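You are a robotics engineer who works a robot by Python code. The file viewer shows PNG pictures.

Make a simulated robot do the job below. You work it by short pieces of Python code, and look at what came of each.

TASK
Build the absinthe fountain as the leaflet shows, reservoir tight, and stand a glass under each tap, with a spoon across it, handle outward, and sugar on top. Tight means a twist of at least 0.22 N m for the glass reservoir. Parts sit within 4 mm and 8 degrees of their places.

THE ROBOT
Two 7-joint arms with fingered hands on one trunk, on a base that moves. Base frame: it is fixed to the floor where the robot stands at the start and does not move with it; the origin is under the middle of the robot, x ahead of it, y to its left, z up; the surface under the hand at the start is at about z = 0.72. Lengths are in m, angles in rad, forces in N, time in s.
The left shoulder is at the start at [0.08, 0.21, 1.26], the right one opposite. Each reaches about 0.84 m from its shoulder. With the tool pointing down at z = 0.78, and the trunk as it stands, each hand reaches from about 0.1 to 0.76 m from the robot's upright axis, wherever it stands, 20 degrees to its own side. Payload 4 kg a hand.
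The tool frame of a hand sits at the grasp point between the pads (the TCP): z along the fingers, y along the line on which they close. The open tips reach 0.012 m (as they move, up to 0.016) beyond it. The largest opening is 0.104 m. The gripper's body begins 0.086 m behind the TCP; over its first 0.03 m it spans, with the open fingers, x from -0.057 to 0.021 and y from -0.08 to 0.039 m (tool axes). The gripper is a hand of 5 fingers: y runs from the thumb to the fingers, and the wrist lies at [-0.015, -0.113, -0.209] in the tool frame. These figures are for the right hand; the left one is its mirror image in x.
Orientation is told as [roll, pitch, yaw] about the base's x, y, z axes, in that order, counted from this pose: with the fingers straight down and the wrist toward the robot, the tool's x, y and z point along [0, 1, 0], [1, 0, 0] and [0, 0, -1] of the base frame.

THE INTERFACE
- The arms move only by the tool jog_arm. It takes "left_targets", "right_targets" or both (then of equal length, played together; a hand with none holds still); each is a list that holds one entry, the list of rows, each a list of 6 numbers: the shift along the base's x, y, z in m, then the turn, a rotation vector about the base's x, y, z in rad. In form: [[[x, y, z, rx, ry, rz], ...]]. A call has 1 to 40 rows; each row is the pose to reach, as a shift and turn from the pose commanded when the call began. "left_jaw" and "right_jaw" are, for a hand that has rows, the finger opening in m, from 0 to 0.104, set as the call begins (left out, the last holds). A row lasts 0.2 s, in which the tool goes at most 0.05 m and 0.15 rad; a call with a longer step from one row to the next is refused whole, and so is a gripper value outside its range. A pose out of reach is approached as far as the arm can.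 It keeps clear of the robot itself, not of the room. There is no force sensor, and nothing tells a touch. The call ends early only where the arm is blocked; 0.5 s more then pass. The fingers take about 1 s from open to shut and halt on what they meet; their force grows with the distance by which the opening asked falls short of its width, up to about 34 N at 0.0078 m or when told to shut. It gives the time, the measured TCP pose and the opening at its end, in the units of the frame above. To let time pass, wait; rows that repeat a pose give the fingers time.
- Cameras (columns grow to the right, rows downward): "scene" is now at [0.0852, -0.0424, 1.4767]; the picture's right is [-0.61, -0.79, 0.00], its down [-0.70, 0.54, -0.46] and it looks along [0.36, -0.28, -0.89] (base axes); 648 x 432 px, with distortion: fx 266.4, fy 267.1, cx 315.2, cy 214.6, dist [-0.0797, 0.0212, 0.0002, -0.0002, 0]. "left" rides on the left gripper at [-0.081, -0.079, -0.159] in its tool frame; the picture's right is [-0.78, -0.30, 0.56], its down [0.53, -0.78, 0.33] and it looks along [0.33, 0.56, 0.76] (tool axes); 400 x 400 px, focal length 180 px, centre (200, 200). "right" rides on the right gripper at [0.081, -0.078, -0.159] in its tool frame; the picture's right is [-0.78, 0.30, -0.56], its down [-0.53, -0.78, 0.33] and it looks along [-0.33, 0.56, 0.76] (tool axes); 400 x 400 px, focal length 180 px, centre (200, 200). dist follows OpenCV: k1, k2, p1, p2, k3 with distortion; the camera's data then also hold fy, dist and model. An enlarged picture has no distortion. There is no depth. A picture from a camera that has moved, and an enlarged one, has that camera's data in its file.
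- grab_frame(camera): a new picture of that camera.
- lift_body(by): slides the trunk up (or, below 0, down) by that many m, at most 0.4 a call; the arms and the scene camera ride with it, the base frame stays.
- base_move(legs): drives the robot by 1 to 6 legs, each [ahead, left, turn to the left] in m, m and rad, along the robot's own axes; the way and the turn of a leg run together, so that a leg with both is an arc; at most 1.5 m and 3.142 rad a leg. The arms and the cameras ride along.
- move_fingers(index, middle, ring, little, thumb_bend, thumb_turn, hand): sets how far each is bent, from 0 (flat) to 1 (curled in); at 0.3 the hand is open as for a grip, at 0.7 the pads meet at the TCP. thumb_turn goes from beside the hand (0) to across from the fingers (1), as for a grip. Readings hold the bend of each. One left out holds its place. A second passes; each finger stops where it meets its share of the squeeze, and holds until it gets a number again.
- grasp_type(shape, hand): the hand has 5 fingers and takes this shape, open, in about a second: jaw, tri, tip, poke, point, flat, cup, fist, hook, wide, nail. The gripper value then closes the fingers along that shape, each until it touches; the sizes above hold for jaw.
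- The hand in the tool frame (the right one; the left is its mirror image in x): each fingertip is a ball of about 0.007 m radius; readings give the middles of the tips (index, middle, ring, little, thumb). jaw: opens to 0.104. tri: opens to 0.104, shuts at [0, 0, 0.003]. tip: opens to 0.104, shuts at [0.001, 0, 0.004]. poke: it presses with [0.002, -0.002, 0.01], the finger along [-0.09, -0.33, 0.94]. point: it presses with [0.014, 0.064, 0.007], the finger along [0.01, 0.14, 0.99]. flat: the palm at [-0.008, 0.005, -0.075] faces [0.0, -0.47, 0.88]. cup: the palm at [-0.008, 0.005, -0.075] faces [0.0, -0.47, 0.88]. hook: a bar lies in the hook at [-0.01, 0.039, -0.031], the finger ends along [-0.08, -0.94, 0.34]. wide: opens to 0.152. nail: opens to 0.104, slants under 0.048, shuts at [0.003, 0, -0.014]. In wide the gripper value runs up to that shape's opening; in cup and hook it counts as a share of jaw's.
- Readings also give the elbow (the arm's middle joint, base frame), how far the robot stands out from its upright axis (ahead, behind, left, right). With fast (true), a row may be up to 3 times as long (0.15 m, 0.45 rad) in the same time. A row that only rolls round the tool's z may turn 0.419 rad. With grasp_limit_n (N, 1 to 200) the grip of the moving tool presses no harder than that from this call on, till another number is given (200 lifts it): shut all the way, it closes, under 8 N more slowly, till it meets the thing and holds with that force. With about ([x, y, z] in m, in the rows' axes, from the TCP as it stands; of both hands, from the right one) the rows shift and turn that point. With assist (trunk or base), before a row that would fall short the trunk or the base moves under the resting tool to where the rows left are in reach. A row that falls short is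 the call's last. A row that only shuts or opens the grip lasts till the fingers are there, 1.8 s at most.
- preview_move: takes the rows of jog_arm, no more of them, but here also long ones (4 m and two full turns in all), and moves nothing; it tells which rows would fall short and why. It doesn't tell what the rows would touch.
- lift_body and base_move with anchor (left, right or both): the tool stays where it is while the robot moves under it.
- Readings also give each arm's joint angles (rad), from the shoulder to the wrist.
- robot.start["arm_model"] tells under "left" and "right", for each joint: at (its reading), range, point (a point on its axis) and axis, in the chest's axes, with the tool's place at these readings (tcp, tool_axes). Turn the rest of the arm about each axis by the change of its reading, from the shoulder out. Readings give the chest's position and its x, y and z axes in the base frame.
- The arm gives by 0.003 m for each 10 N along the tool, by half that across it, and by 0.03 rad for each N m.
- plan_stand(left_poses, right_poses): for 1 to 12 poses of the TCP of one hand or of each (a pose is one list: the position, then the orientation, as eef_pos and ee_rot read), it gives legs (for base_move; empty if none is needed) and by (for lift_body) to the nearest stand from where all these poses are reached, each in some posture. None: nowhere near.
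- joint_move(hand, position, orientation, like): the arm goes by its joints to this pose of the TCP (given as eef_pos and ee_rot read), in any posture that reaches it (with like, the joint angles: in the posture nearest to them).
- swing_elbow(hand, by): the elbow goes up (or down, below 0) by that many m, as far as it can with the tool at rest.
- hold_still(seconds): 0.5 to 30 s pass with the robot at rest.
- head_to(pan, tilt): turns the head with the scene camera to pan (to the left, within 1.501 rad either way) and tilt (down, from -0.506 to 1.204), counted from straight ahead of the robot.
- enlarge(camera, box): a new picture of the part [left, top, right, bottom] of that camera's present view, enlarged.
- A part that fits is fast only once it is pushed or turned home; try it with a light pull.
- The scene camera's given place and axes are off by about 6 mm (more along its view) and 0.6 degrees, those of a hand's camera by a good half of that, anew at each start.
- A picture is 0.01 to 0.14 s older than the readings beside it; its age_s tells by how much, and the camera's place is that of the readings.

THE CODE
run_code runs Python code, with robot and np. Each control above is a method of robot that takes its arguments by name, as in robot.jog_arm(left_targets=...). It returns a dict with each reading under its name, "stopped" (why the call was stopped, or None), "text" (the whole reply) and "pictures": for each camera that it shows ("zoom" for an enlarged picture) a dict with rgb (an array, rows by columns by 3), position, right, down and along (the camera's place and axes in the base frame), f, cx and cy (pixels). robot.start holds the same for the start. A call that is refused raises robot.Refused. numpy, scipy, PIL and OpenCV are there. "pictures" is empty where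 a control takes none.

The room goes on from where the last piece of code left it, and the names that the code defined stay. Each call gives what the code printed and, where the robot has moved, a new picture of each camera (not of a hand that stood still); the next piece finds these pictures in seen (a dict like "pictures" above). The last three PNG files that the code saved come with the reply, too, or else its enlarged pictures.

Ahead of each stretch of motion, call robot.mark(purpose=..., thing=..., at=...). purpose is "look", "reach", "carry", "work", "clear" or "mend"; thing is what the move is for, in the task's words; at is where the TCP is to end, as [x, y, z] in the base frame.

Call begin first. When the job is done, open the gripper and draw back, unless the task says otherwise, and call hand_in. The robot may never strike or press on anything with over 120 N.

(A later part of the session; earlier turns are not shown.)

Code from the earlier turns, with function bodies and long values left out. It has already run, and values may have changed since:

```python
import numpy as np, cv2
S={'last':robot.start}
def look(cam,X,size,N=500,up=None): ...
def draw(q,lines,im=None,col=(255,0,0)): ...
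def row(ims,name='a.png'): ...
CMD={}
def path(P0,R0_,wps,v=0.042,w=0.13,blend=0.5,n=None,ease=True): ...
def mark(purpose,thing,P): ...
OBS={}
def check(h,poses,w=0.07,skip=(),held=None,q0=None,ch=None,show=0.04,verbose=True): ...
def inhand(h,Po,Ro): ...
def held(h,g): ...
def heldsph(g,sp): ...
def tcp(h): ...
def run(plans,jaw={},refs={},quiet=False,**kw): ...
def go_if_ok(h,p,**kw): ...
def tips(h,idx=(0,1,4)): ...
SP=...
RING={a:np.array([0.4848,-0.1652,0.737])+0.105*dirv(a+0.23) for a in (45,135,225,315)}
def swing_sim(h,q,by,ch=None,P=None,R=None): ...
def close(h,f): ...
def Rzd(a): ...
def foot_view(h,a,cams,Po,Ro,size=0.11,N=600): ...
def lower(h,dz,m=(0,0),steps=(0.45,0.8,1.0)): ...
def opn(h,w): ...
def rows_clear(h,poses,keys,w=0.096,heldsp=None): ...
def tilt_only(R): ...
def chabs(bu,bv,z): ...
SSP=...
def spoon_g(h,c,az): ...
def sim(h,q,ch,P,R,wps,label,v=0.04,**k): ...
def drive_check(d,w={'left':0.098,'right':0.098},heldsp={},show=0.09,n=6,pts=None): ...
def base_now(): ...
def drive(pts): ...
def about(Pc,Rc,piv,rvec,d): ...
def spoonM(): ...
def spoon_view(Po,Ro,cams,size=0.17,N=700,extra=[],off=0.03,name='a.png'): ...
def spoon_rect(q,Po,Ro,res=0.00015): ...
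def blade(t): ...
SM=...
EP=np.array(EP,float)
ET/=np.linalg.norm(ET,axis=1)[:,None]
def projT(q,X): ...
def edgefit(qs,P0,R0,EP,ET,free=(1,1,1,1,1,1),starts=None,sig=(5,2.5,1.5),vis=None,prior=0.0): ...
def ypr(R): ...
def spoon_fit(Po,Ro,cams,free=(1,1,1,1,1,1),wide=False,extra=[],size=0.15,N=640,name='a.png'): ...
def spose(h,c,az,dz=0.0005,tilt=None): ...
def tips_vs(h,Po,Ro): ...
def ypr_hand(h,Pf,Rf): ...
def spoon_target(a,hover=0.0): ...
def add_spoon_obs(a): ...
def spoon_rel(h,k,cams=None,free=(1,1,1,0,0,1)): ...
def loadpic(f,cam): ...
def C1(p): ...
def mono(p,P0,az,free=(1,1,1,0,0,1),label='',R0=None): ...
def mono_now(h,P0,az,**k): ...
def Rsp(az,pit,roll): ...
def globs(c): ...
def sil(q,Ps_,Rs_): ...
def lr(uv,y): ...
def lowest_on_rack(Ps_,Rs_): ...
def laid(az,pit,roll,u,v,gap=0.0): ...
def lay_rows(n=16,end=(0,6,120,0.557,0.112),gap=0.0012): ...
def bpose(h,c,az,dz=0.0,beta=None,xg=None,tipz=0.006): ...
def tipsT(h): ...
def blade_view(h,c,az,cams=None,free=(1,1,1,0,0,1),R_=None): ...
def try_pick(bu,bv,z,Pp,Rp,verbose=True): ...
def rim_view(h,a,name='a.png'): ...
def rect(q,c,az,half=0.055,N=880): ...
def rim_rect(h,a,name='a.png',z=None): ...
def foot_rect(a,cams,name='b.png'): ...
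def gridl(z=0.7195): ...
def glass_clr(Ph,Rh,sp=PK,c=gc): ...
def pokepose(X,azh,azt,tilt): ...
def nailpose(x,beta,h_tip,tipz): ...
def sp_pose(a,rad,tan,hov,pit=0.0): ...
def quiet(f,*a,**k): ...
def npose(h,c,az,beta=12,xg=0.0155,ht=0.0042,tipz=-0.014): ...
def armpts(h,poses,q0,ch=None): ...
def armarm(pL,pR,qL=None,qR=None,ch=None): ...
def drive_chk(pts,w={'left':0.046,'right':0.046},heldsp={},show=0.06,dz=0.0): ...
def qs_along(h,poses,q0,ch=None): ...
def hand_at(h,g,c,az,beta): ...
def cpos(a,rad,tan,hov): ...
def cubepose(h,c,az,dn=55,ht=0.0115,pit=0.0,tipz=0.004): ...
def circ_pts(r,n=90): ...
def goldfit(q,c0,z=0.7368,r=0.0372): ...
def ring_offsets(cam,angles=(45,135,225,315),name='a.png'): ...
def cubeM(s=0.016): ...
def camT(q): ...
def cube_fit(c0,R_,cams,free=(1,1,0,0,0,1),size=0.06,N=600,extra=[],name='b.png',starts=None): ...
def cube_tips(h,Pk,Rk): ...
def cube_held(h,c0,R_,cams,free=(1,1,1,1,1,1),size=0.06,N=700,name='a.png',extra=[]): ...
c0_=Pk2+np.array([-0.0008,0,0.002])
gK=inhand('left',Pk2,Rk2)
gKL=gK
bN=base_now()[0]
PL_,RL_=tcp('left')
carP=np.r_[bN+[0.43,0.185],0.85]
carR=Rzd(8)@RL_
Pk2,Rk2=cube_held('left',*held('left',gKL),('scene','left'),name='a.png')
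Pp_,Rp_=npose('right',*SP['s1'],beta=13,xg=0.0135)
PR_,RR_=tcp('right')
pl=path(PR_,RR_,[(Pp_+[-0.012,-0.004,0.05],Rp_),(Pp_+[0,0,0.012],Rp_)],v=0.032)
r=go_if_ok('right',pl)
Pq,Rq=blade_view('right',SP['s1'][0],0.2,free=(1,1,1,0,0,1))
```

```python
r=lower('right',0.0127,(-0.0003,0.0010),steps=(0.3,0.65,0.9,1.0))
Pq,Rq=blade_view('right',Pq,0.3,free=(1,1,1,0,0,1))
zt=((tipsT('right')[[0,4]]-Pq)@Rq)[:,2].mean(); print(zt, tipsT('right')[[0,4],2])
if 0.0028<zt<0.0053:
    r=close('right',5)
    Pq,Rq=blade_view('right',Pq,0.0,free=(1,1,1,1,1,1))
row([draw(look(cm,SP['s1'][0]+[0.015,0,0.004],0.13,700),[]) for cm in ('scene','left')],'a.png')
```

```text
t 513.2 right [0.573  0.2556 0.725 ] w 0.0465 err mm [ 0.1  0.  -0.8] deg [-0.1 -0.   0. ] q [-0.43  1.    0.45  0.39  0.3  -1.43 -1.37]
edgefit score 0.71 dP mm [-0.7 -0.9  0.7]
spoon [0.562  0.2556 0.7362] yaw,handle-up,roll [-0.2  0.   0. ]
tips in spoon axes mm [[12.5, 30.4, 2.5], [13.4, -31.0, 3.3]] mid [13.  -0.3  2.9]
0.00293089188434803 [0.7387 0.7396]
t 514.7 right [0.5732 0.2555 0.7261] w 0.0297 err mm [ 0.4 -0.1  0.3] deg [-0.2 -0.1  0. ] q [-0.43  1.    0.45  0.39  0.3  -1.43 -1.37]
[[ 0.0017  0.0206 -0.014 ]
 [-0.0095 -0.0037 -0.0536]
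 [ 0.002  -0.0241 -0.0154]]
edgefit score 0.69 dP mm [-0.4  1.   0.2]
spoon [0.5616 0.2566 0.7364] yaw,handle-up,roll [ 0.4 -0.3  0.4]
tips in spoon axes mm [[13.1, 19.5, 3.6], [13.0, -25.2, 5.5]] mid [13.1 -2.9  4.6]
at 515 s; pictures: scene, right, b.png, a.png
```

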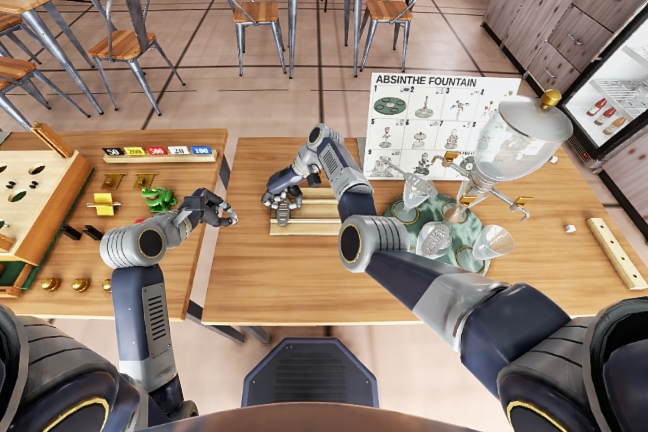

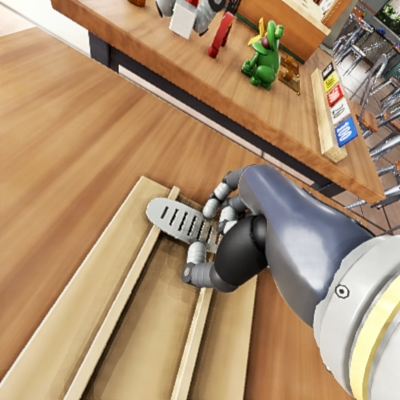

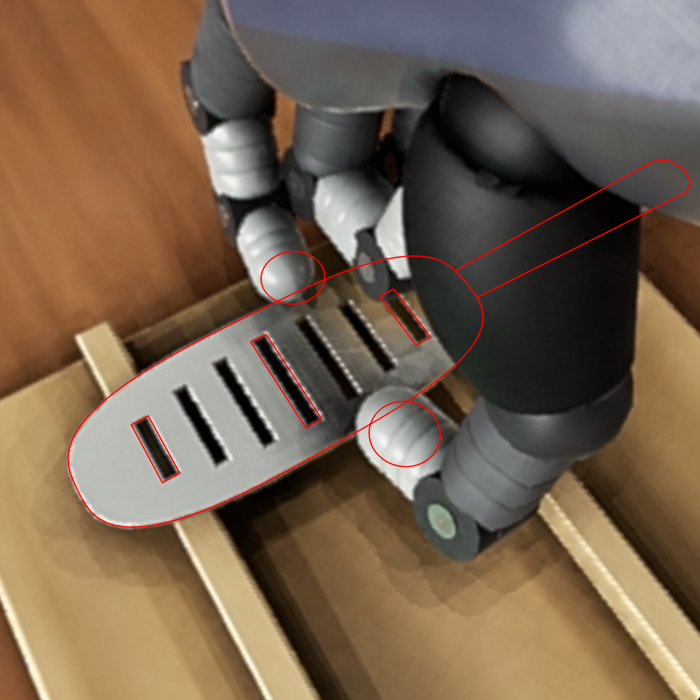

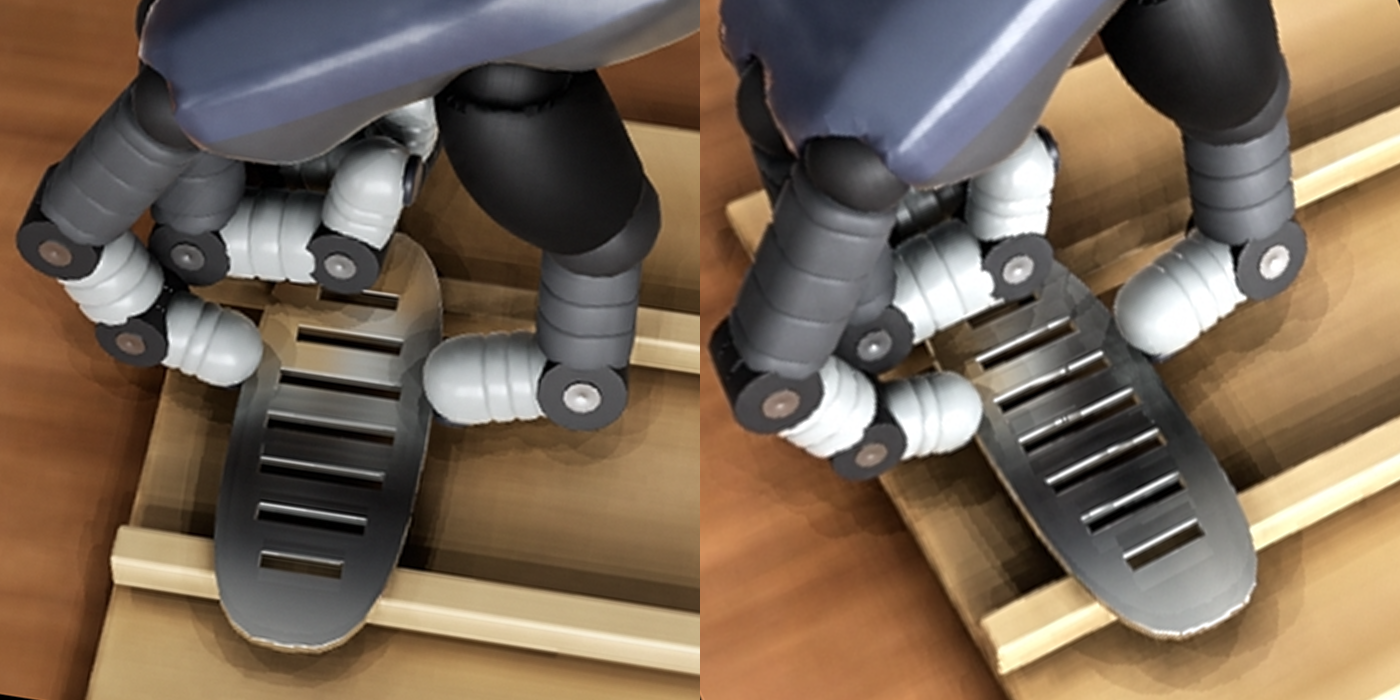

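```python
gS=inhand('right',Pq,Rq)
Pc,Rc=CMD['right']
mark('carry','spoon',cpos(225,0.014,0,0))
r=run({'right':[(Pc+[0,0,0.004],Rc),(Pc+[-0.001,0,0.011],Rc),(Pc+[-0.003,0,0.018],Rc),(Pc+[-0.005,0,0.022],Rc)]},refs={'right':CMD['right']})
Pq,Rq=held('right',gS)
Pq,Rq=blade_view('right',Pq,0,R_=Rq,free=(1,1,1,1,1,1))
gS=inhand('right',Pq,Rq); hs=heldsph(gS,SSP)
PR_,RR_=tcp('right'); qR_=np.array(S['last']['right_joint angles']); bA=base_now()[0]
PL_,RL_=tcp('left'); qL_=np.array(S['last']['left_joint angles'])
wps1=[(PR_+[-0.04,-0.015,0.025],Rzd(-12)@RR_),hand_at('right',gS,(0.425,0.135,0.905),-95,13)]
pl=path(PR_,RR_,wps1,v=0.027,w=0.11); check('right',pl,w=0.05,held=hs,show=0.05,skip=('table','spoons')); print(armarm([tcp('left')],pl))
q1=qs_along('right',pl,qR_)[-1,:7]; P1,R1=pl[-1]
for bu,bv in ((-0.075,-0.02),(-0.075,-0.08),(-0.1,-0.05),(-0.075,-0.14)):
    d_=np.r_[np.array([bu,bv])-bA,0]; ch=chabs(bu,bv,1.15); print('--',bu,bv)
    p2=path(P1+d_,R1,[hand_at('right',gS,(0.33,-0.265,0.90),-125,16),hand_at('right',gS,cpos(225,0.014,0,0.02),-134.8,18)],v=0.028)
    check('right',p2,w=0.05,held=hs,q0=q1,ch=ch,show=0.04)
    Pb_,Rb_=cubepose('left',np.r_[RING[45][:2],0.8727],-90,dn=55)
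    sim('left',qL_,ch,PL_+d_,RL_,[(Pb_+[0,0.09,0.035],Rb_),(Pb_+[0,0,0.012],Rb_)],'BL',w=0.016,show=0.04)
```

```text
t 515.9 right [0.5682 0.2561 0.7463] w 0.0278 err mm [ 0.3  0.5 -1.5] deg [-0.2 -0.1  0. ] q [-0.46  0.96  0.45  0.53  0.31 -1.52 -1.32]
edgefit score 0.60 dP mm [ 0.2 -1.1  1.6]
spoon [0.5567 0.2561 0.7582] yaw,handle-up,roll [ 2.7 -5.1 -0.9]
tips in spoon axes mm [[12.8, 19.7, 3.4], [11.4, -23.3, 4.1]] mid [12.1 -1.8  3.7]
right 18 rows; ik err 0.000 max dq 0.22 marg 0.24 | end q=[-1.12  0.2   0.61  2.28 -0.32 -1.77  0.52] ep=0.000 er=0.00 marg=0.24 elbow=[0.13 0.01 0.85] wrist=[0.3  0.08 1.09]
   near: ['Sh135/arm 49mm r5 s2']
[93, 89, 86, 90, 97, 105, 115, 125, 122, 120, 118, 116, 116, 116, 116, 118, 119, 120]
-- -0.075 -0.02
right 12 rows; ik err 0.000 max dq 0.10 marg 0.21 | end q=[-0.8   0.32  0.88  2.08 -0.42 -1.56  0.62] ep=0.000 er=0.00 marg=0.45 elbow=[ 0.05 -0.16  0.86] wrist=[ 0.26 -0.23  1.07]
   near: ['G225/hand -3mm r11 s16', 'G225/held 12mm r11 s7', 'arm225/hand 21mm r11 s20', 'spout225/hand 25mm r11 s20', 'Sb135/hand 32mm r0 s0', 'G135/hand 36mm r1 s0', 'Sh135/held 39mm r0 s1']
BL: left 11 rows; ik err 0.000 max dq 0.16 marg 0.43 | end q=[-0.54  0.81  0.4   1.19  0.1  -1.18  0.35] ep=0.000 er=0.00 marg=0.83 elbow=[0.17 0.08 0.93] wrist=[0.45 0.04 1.05]
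   near: ['Sb45/hand 15mm r10 s16', 'G45/hand 16mm r10 s16', 'res/hand 16mm r10 s28', 'arm45/hand 23mm r10 s20', 'Sh45/hand 28mm r8 s0', 'spout45/hand 28mm r10 s18', 'key45/hand 37mm r10 s19']
-- -0.075 -0.08
right 10 rows; ik err 0.000 max dq 0.10 marg 0.23 | end q=[-0.93  0.32  0.78  2.05 -0.56 -1.6   0.82] ep=0.000 er=0.00 marg=0.41 elbow=[ 0.04 -0.22  0.86] wrist=[ 0.26 -0.23  1.07]
   near: ['G225/hand -3mm r9 s16', 'G225/held 12mm r9 s7', 'arm225/hand 21mm r9 s20', 'spout225/hand 25mm r9 s20']
BL: left 11 rows; ik err 0.000 max dq 0.17 marg 0.43 | end q=[-0.46  0.77  0.45  1.27  0.17 -1.26  0.23] ep=0.000 er=0.00 marg=0.74 elbow=[0.18 0.04 0.92] wrist=[0.45 0.04 1.05]
   near: ['Sb45/hand 15mm r10 s16', 'G45/hand 16mm r10 s16', 'res/hand 16mm r10 s28', 'arm45/hand 23mm r10 s20', 'Sh45/hand 26mm r8 s0', 'spout45/hand 28mm r10 s18', 'key45/hand 37mm r10 s19']
-- -0.1 -0.05
right 11 rows; ik err 0.000 max dq 0.10 marg 0.25 | end q=[-0.82  0.4   0.82  1.98 -0.52 -1.53  0.68] ep=0.000 er=0.00 marg=0.47 elbow=[ 0.04 -0.17  0.87] wrist=[ 0.26 -0.23  1.07]
   near: ['G225/hand -3mm r10 s16', 'G225/held 12mm r10 s7', 'arm225/hand 21mm r10 s20', 'spout225/hand 25mm r10 s20']
BL: left 12 rows; ik err 0.000 max dq 0.16 marg 0.43 | end q=[-0.46  0.86  0.43  1.1   0.13 -1.17  0.26] ep=0.000 er=0.00 marg=0.84 elbow=[0.17 0.06 0.94] wrist=[0.45 0.04 1.05]
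   near: ['Sb45/hand 15mm r11 s16', 'G45/hand 16mm r11 s16', 'res/hand 16mm r11 s28', 'arm45/hand 23mm r11 s20', 'Sh45/hand 26mm r9 s0', 'spout45/hand 28mm r11 s18', 'key45/hand 37mm r11 s19']
-- -0.075 -0.14
right 9 rows; ik err 0.000 max dq 0.10 marg 0.24 | end q=[-1.03  0.36  0.68  1.98 -0.69 -1.63  0.98] ep=0.000 er=0.00 marg=0.37 elbow=[ 0.04 -0.26  0.86] wrist=[ 0.26 -0.23  1.07]
   near: ['G225/hand -3mm r8 s16', 'G225/held 12mm r8 s7', 'arm225/hand 21mm r8 s20', 'spout225/hand 25mm r8 s20']
BL: left 10 rows; ik err 0.000 max dq 0.19 marg 0.44 | end q=[-0.36  0.76  0.5   1.3   0.23 -1.35  0.1 ] ep=0.000 er=0.00 marg=0.66 elbow=[ 0.18 -0.01  0.92] wrist=[0.45 0.04 1.05]
   near: ['Sb45/hand 15mm r9 s16', 'G45/hand 16mm r9 s16', 'res/hand 16mm r9 s28', 'arm45/hand 23mm r9 s20', 'Sh45/hand 27mm r7 s0', 'spout45/hand 28mm r9 s18', 'key45/hand 37mm r9 s19']
at 516 s; pictures: scene, right, b.png
```

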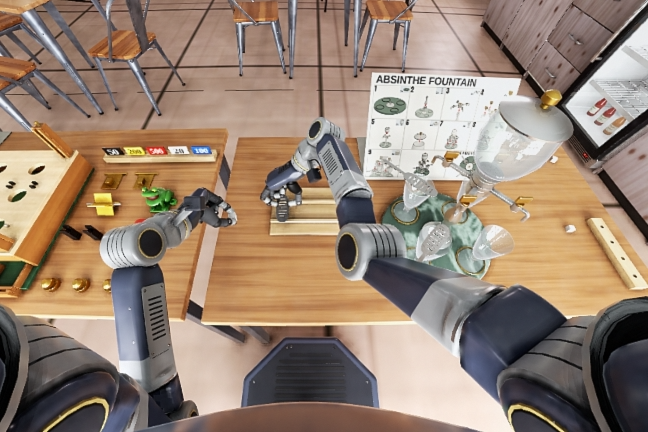

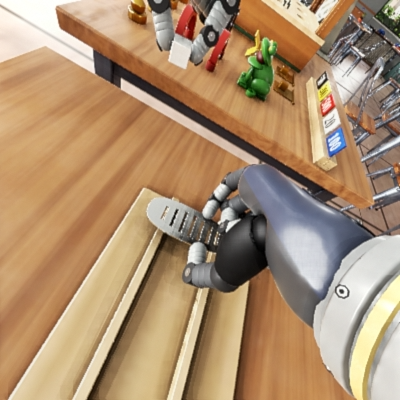

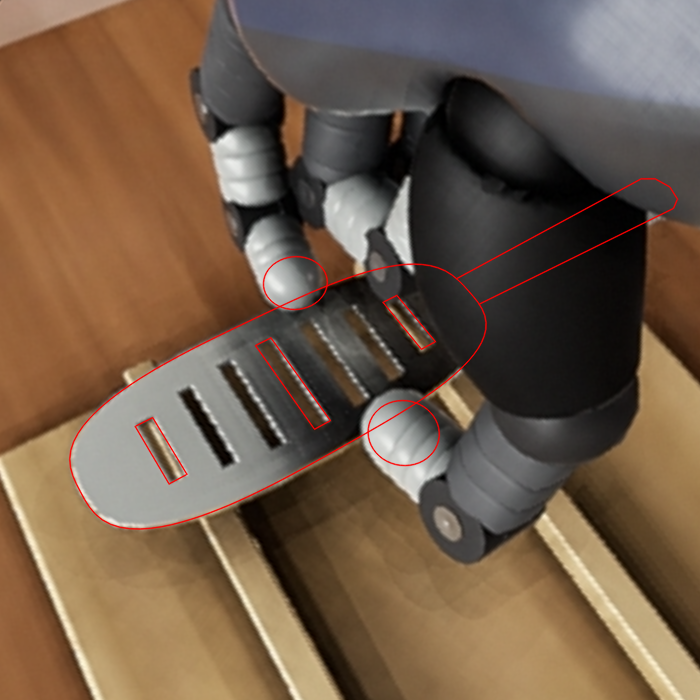

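```python
Pq3,Rq3,qq=spoon_fit(Pq,Rzd(1.5),('scene','left','right'),size=0.17,N=640,name='a.png',wide=False)
print(np.round((tipsT('right')[[0,4]]-Pq3)@Rq3*1e3,1))
row([draw(look(cm,Pq+[0.015,0,0.004],0.11,800),[]) for cm in ('scene','left')],'b.png')
```

```text
edgefit score 0.56 dP mm [ 0.6 -0.6 -0.4]
spoon [0.5573 0.2555 0.7579] yaw,handle-up,roll [ 1.8 -4.7  2.1]
[[ 11.9  20.6   2.5]
 [ 11.3 -22.3   5.5]]
at 516 s; pictures: a.png, b.png
```

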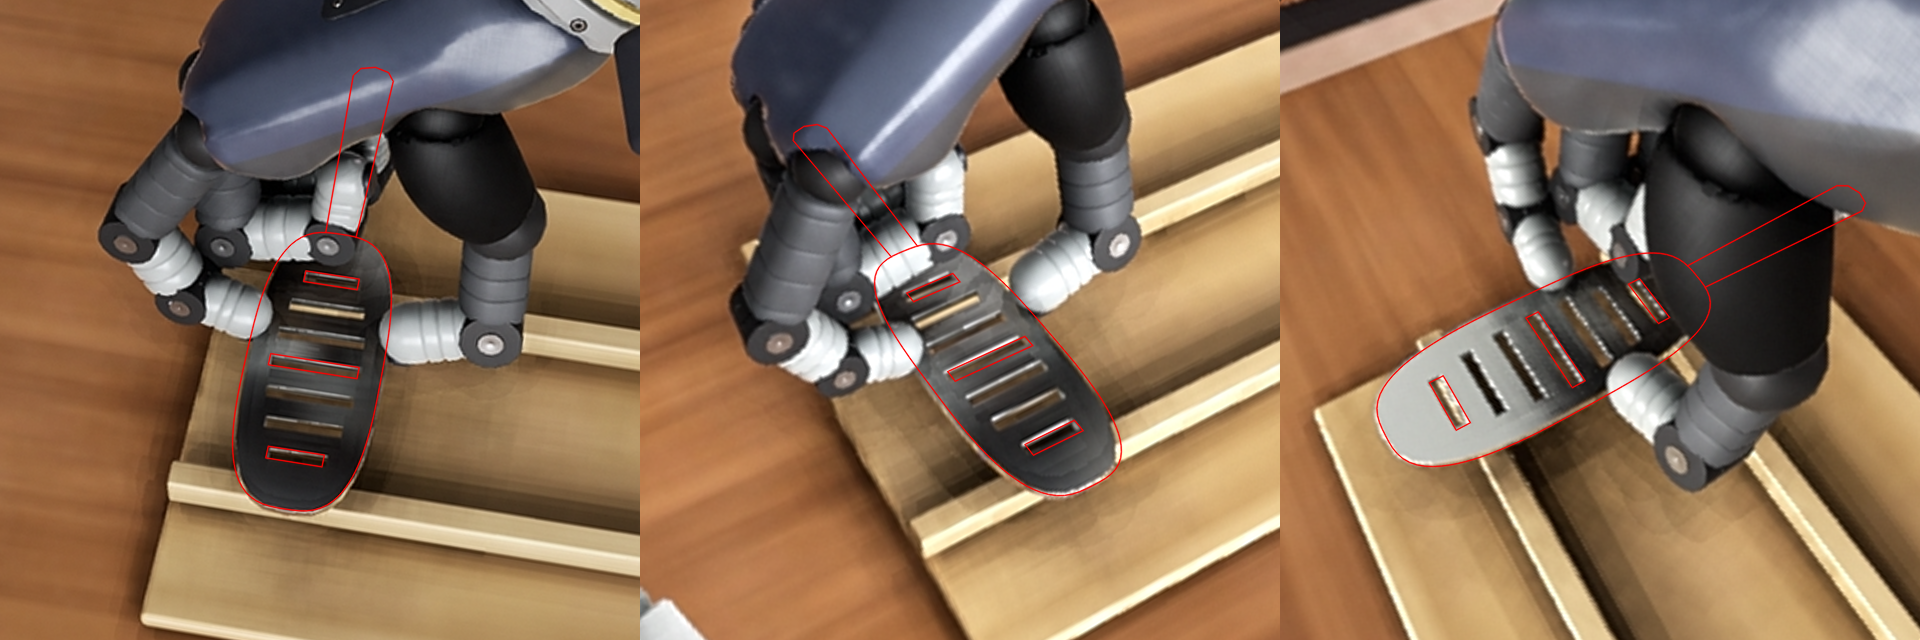

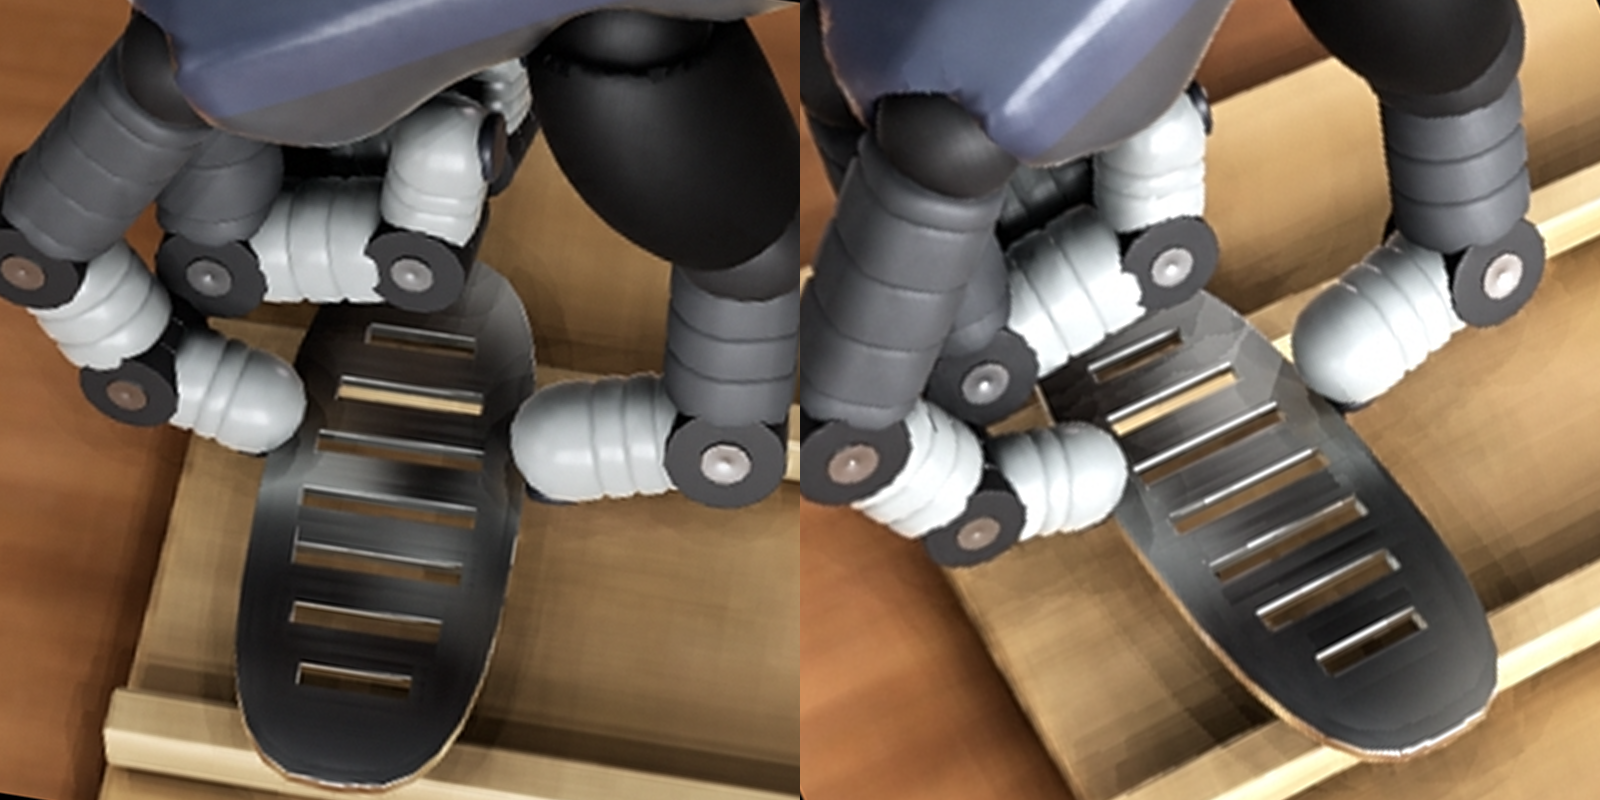

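```python
gS=inhand('right',Pq3,Rq3); hs=heldsph(gS,SSP)
wps1=[(PR_+[-0.04,-0.015,0.03],Rzd(-12)@RR_),hand_at('right',gS,(0.43,0.145,0.915),-90,10)]
pl=path(PR_,RR_,wps1,v=0.027,w=0.115); check('right',pl,w=0.05,held=hs,show=0.05,skip=('table','spoons'))
r=go_if_ok('right',pl)
Pq,Rq=held('right',gS); print('expected',ypr(Rq))
Pq,Rq,qq=spoon_fit(Pq,Rq,('left','right'),size=0.17,N=700,name='a.png'); print(np.round((tipsT('right')[[0,4]]-Pq)@Rq*1e3,1))
gS=inhand('right',Pq,Rq); hs=heldsph(gS,SSP)
drive_chk([(-0.075,0.10),(-0.075,-0.10)],w={'left':0.016,'right':0.07},heldsp={'right':hs})
```

```text
right 17 rows; ik err 0.000 max dq 0.23 marg 0.19 | end q=[-1.08  0.31  0.58  2.24 -0.34 -1.82  0.35] ep=0.000 er=0.00 marg=0.19 elbow=[0.15 0.04 0.86] wrist=[0.32 0.09 1.11]
   near: []
t 519.8 right [0.4302 0.1345 0.9068] w 0.0117 err mm [-0.1  1.   2.7] deg [ 0.2 -0.3 -0.1] q [-1.1   0.32  0.6   2.24 -0.35 -1.82  0.35]
expected [-90.1  -2.    2.6]
edgefit score 0.19 dP mm [ 3.1  1.4 -2.1]
spoon [0.433  0.1473 0.9157] yaw,handle-up,roll [-92.9  -1.3  -6.1]
[[ 11.8   8.9   5.7]
 [ 12.7 -17.2   5.3]]
left []
right [('Sh135/hand', (28, [-0.08, 0.0])), ('Sb135/hand', (33, [-0.08, -0.03])), ('spout135/hand', (37, [-0.08, -0.03])), ('G135/hand', (38, [-0.08, -0.03])), ('arm135/hand', (38, [-0.08, -0.03])), ('Sh135/held', (40, [-0.04, 0.13])), ('Sb135/held', (57, [-0.08, 0.0]))]
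at 520 s; pictures: scene, right, a.png
```

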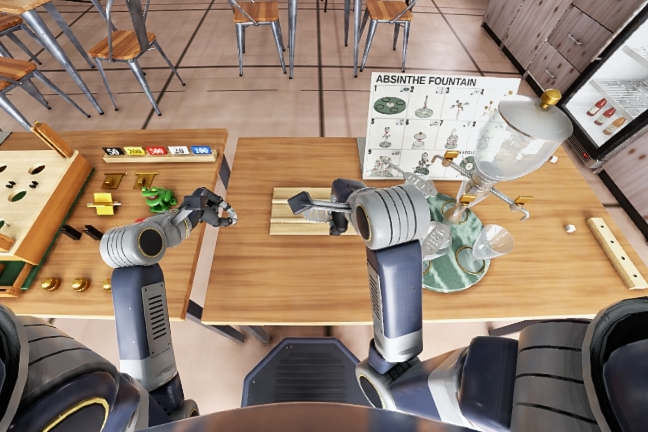

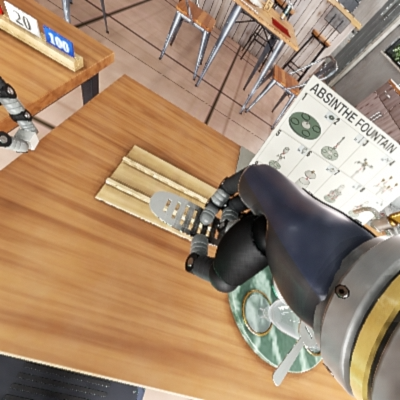

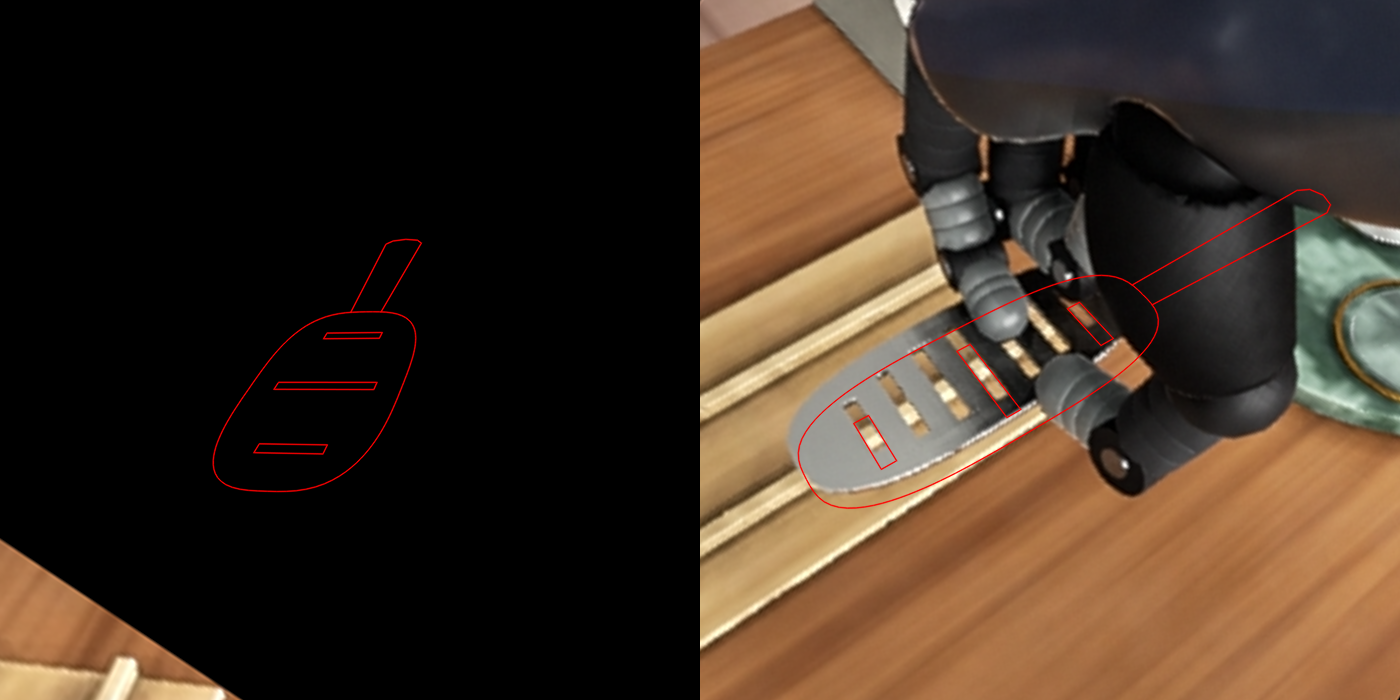

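```python
import inspect
h='right'
Ph,Rh=tcp(h); print(Ph,Rh, S['last']['right_width'], np.array(S['last']['right_fingertips']))
print(tipsT(h))
X=Ph+np.array([0,-0.02,0.0])
q1=look('right',X,0.22,900); q2=look('scene',X,0.25,900)
print(type(q1), q1.keys() if hasattr(q1,'keys') else None)
row([draw(q1,tips(h,(0,4))),draw(q2,tips(h,(0,4)))],'a.png')
```

```text
[0.4302 0.1345 0.9068] [[ 0.0275  0.9996  0.0108]
 [ 0.9837 -0.0289  0.1772]
 [ 0.1774  0.0057 -0.9841]] 0.0117 [[ 0.0031  0.0118 -0.0129]
 [-0.0095 -0.0017 -0.0534]
 [-0.0247 -0.0065 -0.0604]
 [-0.0363 -0.0068 -0.0666]
 [ 0.0031 -0.0142 -0.0155]]
[[0.4419 0.135  0.9201]
 [0.4276 0.1158 0.9576]
 [0.4223 0.0997 0.9618]
 [0.4217 0.0872 0.9658]
 [0.4159 0.1353 0.9225]]
<class 'dict'> dict_keys(['position', 'right', 'down', 'along', 'f', 'cx', 'cy', 'rgb', 'raw'])
at 520 s; pictures: a.png
```

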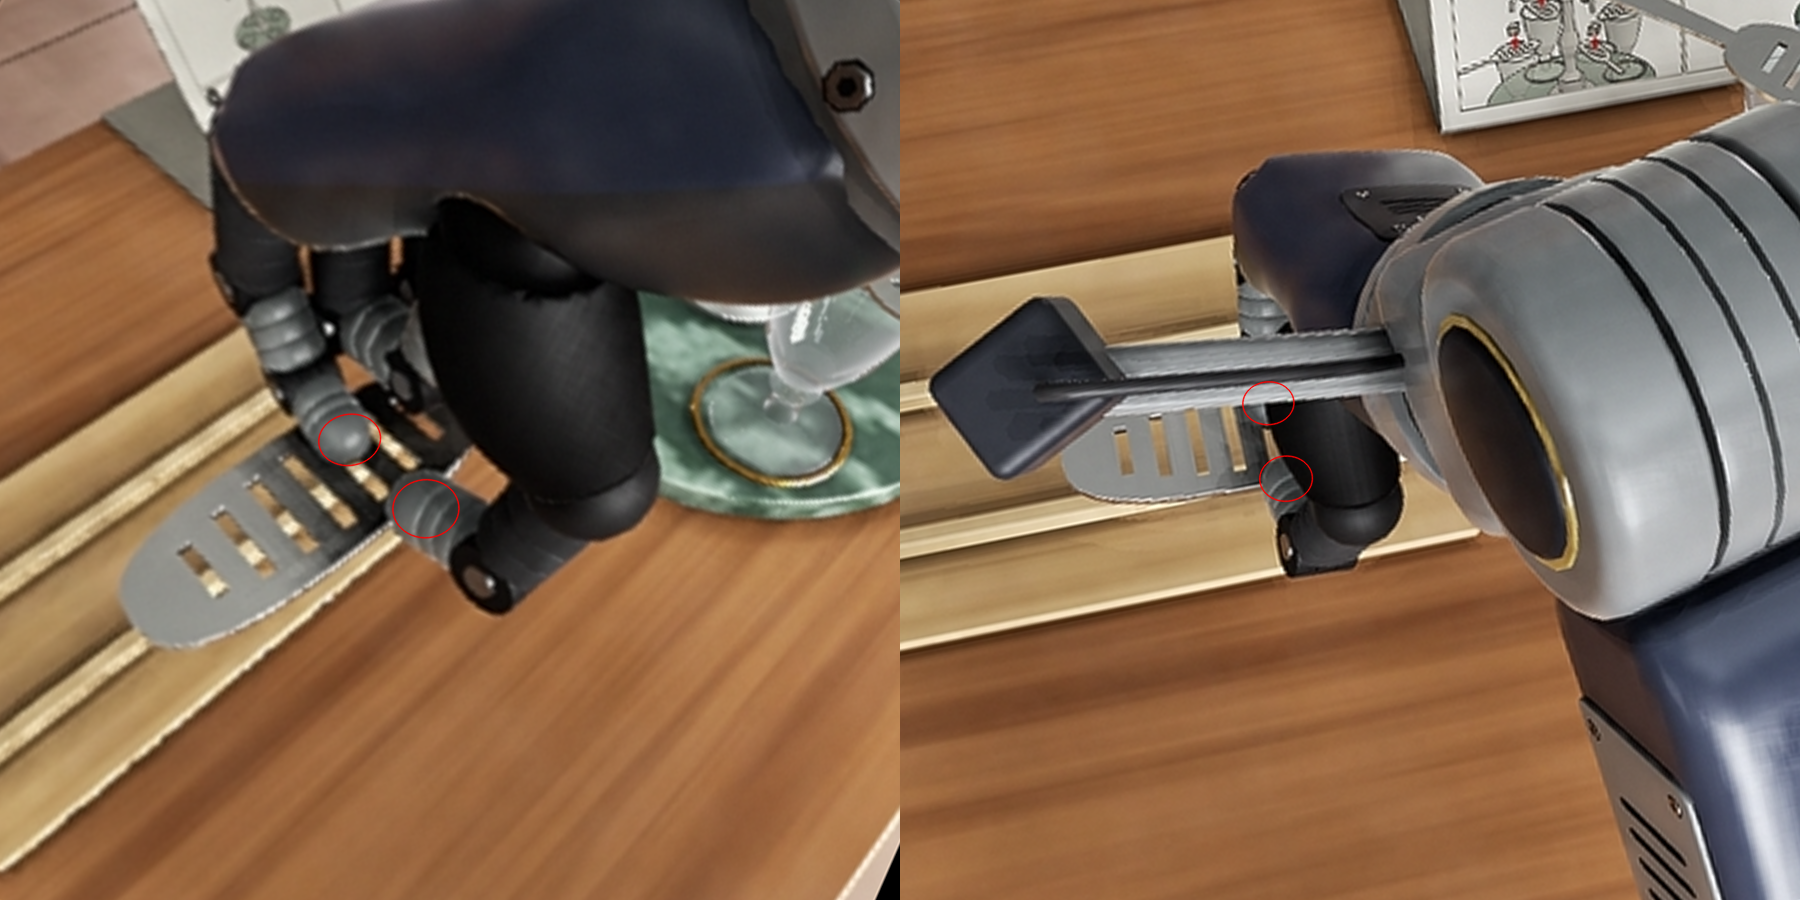

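```python
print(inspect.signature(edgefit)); 
print(np.array(EP).min(0),np.array(EP).max(0))
X=Ph+np.array([0,-0.02,0.0])
q1=look('right',X,0.12,660); q2=look('scene',X,0.16,660); q3=look('left',X,0.3,660)
row([draw(q,tips(h,(0,4))) for q in (q1,q2,q3)],'a.png')
print(gS)
```

```text
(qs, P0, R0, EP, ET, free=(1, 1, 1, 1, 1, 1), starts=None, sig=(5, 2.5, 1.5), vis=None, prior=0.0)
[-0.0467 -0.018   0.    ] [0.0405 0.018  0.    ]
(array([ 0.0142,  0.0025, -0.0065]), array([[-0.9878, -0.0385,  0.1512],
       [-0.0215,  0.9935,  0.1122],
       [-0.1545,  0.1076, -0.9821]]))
at 520 s; pictures: a.png
```

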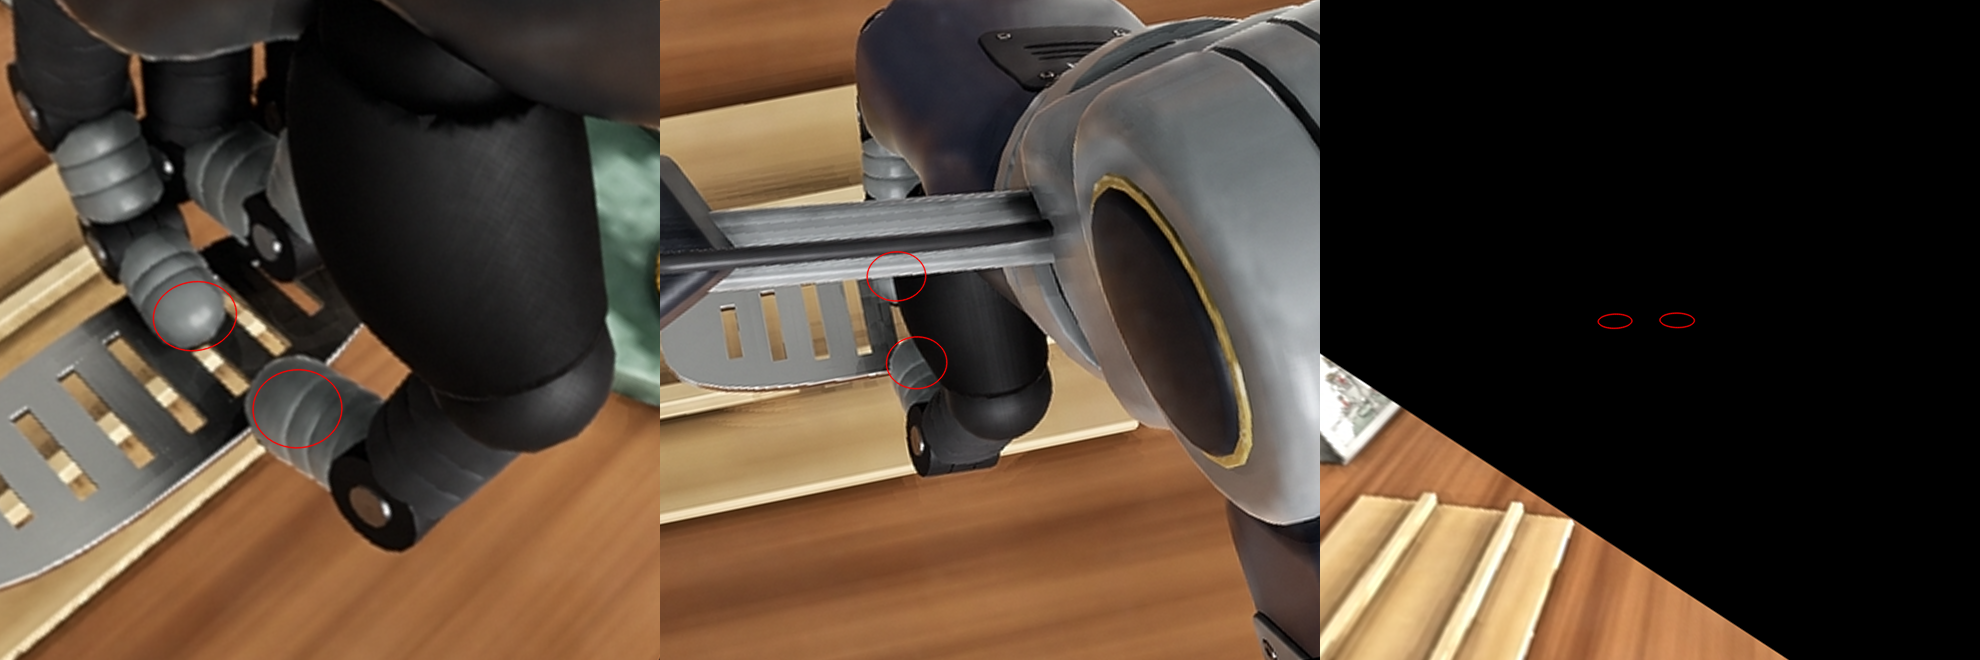

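```python
import io,contextlib
X=Ph+np.array([0,0.012,0.005])
qs=[look('right',X,0.15,700),look('scene',X,0.15,700)]
best=[]
for roll in (-30,-15,0,15,30):
  for dz in (-0.006,0.002):
    for du in (-0.004,0.004):
      for dv in (0.006,0.014):
        P0_=np.array([0.430+du,0.1345+dv,0.9135+dz]); R0_=Rsp(-90,0,roll)
        f=io.StringIO()
        with contextlib.redirect_stdout(f):
            P_,R_=edgefit(qs,P0_,R0_,EP,ET,(1,1,1,1,1,1),None)
        best.append((f.getvalue().strip(),P_,R_))
for b in best: print(b[0][:60],b[1].round(4),ypr(b[2]))
```

```text
edgefit score 0.18 dP mm [ 2.5 -2.9 -5.6] [0.4285 0.1376 0.9019] [-90.2  -9.5 -28.5]
edgefit score 0.19 dP mm [0.7 0.4 0.1] [0.4267 0.1489 0.9076] [-91.5  -9.3 -27. ]
edgefit score 0.21 dP mm [ 2.1 -1.1 -1.7] [0.4361 0.1394 0.9058] [-84.5   1.4 -29.2]
edgefit score 0.31 dP mm [-0.4  7.3  1.9] [0.4336 0.1558 0.9094] [-90.    7.3 -19.3]
edgefit score 0.22 dP mm [2.6 2.  0.6] [0.4286 0.1425 0.9161] [-89.6  -2.7 -29.9]
edgefit score 0.27 dP mm [ 3.9 -2.1  5.6] [0.4299 0.1464 0.9211] [-86.8   9.7 -24.1]
edgefit score 0.32 dP mm [ 3.3  5.4 -4.8] [0.4373 0.1459 0.9107] [-92.7   2.7 -24.9]
edgefit score 0.32 dP mm [ 2.4 -2.7 -5. ] [0.4364 0.1458 0.9105] [-94.5   0.  -19.4]
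edgefit score 0.28 dP mm [14.   1.6  1.2] [0.44   0.1421 0.9087] [-90.9   3.   -8.6]
edgefit score 0.25 dP mm [20.6  6.9  7.9] [0.4466 0.1554 0.9154] [-106.4   -6.   -29.2]
edgefit score 0.25 dP mm [ 1.1 -1.3  0.2] [0.4351 0.1392 0.9077] [-94.6  -0.7 -10.5]
edgefit score 0.26 dP mm [-0.   1.2  3.8] [0.434  0.1497 0.9113] [-95.2   3.  -12.2]
edgefit score 0.21 dP mm [ 0.2  5.4 -1.7] [0.4262 0.1459 0.9138] [-92.7  -1.6 -19.4]
edgefit score 0.31 dP mm [ 7.2 -2.5 -2.8] [0.4332 0.146  0.9127] [-93.4  -4.4 -12.5]
edgefit score 0.30 dP mm [ 10.   -1.9 -14.8] [0.444  0.1386 0.9007] [-89.9   2.9 -12.1]
edgefit score 0.38 dP mm [ 6.4 -3.  -6.5] [0.4404 0.1455 0.909 ] [-92.2   2.8 -12.5]
edgefit score 0.28 dP mm [ 28.4 -13.1  22. ] [0.4544 0.1274 0.9295] [-89.8  -9.1 -17.4]
edgefit score 0.27 dP mm [-14.6   1.5  49.9] [0.4114 0.15   0.9574] [-21.8 -80.4   4.7]
edgefit score 0.24 dP mm [  9.4 -15.7   4.7] [0.4434 0.1248 0.9122] [-108.5   -2.6  -17.2]
edgefit score 0.25 dP mm [1.9 0.6 0.6] [0.4359 0.1491 0.9081] [-91.8  -7.1  -9.1]
edgefit score 0.22 dP mm [ 27.   33.4 -21.1] [0.453  0.1739 0.8944] [-53.5 -28.2  23.7]
edgefit score 0.31 dP mm [ 7.1 -2.5 -2.6] [0.4331 0.146  0.9129] [-93.2  -4.7 -12.5]
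edgefit score 0.26 dP mm [-1.1  2.2  1.5] [0.4329 0.1427 0.917 ] [-89.3  -9.1   1.5]
edgefit score 0.29 dP mm [-0.1 -1.5 -0.4] [0.4339 0.147  0.9151] [-88.4  -0.4  -4.4]
edgefit score 0.21 dP mm [ 5.6 -0.8 -1.7] [0.4316 0.1397 0.9058] [-94.6  -3.1  14.9]
edgefit score 0.25 dP mm [10.6  1.2  6.2] [0.4366 0.1497 0.9137] [-94.2  -1.7  17.1]
edgefit score 0.26 dP mm [3.  3.3 4.8] [0.437  0.1438 0.9123] [-91.6  -7.9  17.3]
edgefit score 0.27 dP mm [-1.8  3.5 13.9] [0.4322 0.152  0.9214] [-86.9  -6.7   4.3]
edgefit score 0.21 dP mm [ 5.  -0.8 -8.3] [0.431  0.1397 0.9072] [-93.2  -5.9  11.9]
edgefit score 0.25 dP mm [ 3.2 -1.9 -4.5] [0.4292 0.1466 0.911 ] [-92.6  -7.3  12.9]
edgefit score 0.26 dP mm [0.4 0.5 1.3] [0.4344 0.141  0.9168] [-88.2  -6.3  21.6]
edgefit score 0.42 dP mm [ 7.4 -2.7 -4.5] [0.4414 0.1458 0.911 ] [-91.1   0.5   2.1]
edgefit score 0.30 dP mm [10.8 -4.2  5.3] [0.4368 0.1363 0.9128] [-91.9  -3.6  26.3]
edgefit score 0.24 dP mm [ 7.9 -1.7 -5.2] [0.4339 0.1468 0.9023] [-96.5  -3.8  33.1]
edgefit score 0.25 dP mm [ 3.7 -1.7  1.6] [0.4377 0.1388 0.9091] [-92.5  -8.9  29.8]
edgefit score 0.32 dP mm [15.3  1.4 -9.5] [0.4493 0.1499 0.898 ] [-100.4    6.8   28.7]
edgefit score 0.25 dP mm [-0.7 -0.3  8. ] [0.4253 0.1402 0.9235] [-84.  -30.   27.7]
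edgefit score 0.29 dP mm [ 6.2 -0.6  3. ] [0.4322 0.1479 0.9185] [-100.9   -8.    29.8]
edgefit score 0.26 dP mm [0.1 0.6 1.4] [0.4341 0.1411 0.9169] [-91.1  -2.3  30.3]
edgefit score 0.31 dP mm [ 2.4 -2.2 -2. ] [0.4364 0.1463 0.9135] [-90.5  -2.3  29. ]
at 520 s; pictures: 3097_zoom.png, 3099_zoom.png
```

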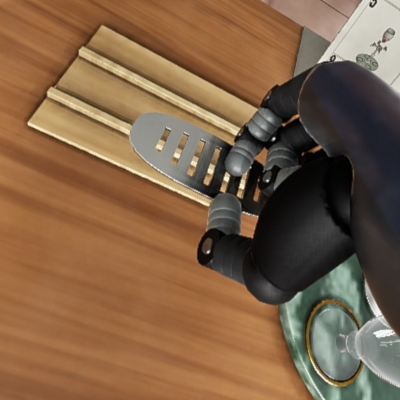

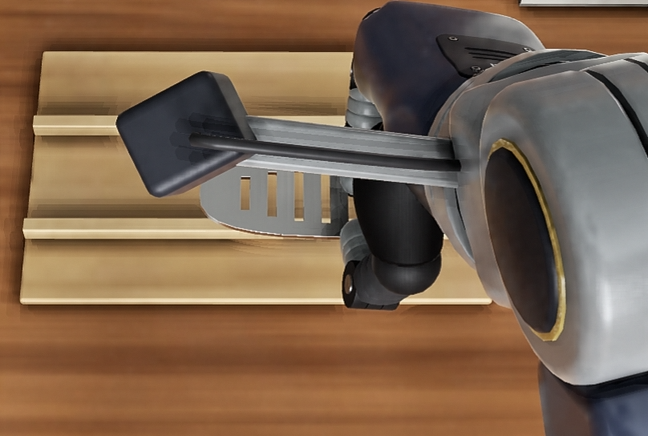

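```python
for L in SM: 
    L=np.array(L); print(L.shape, np.round(L[:6]*1e3,1).tolist())
X=Ph+np.array([0,0.02,0.005])
qs=[look('right',X,0.10,1000),look('scene',X,0.11,1000)]
row([draw(q,[]) for q in qs],'a.png')
```

```text
(121, 3) [[46.7, 0.0, 0.0], [46.7, 1.9, 0.0], [46.6, 3.7, 0.0], [46.2, 5.6, 0.0], [45.6, 7.4, 0.0], [44.7, 9.0, 0.0]]
(7, 3) [[46.5, 4.2, 0.0], [107.0, 5.8, 0.0], [110.2, 4.0, 0.0], [111.5, 0.0, 0.0], [110.2, -4.0, 0.0], [107.0, -5.8, 0.0]]
(5, 3) [[-31.9, -7.3, 0.0], [-28.1, -7.3, 0.0], [-28.1, 7.3, 0.0], [-31.9, 7.3, 0.0], [-31.9, -7.3, 0.0]]
(5, 3) [[-1.9, -11.8, 0.0], [1.9, -11.8, 0.0], [1.9, 11.8, 0.0], [-1.9, 11.8, 0.0], [-1.9, -11.8, 0.0]]
(5, 3) [[28.1, -7.3, 0.0], [31.9, -7.3, 0.0], [31.9, 7.3, 0.0], [28.1, 7.3, 0.0], [28.1, -7.3, 0.0]]
at 520 s; pictures: a.png
```

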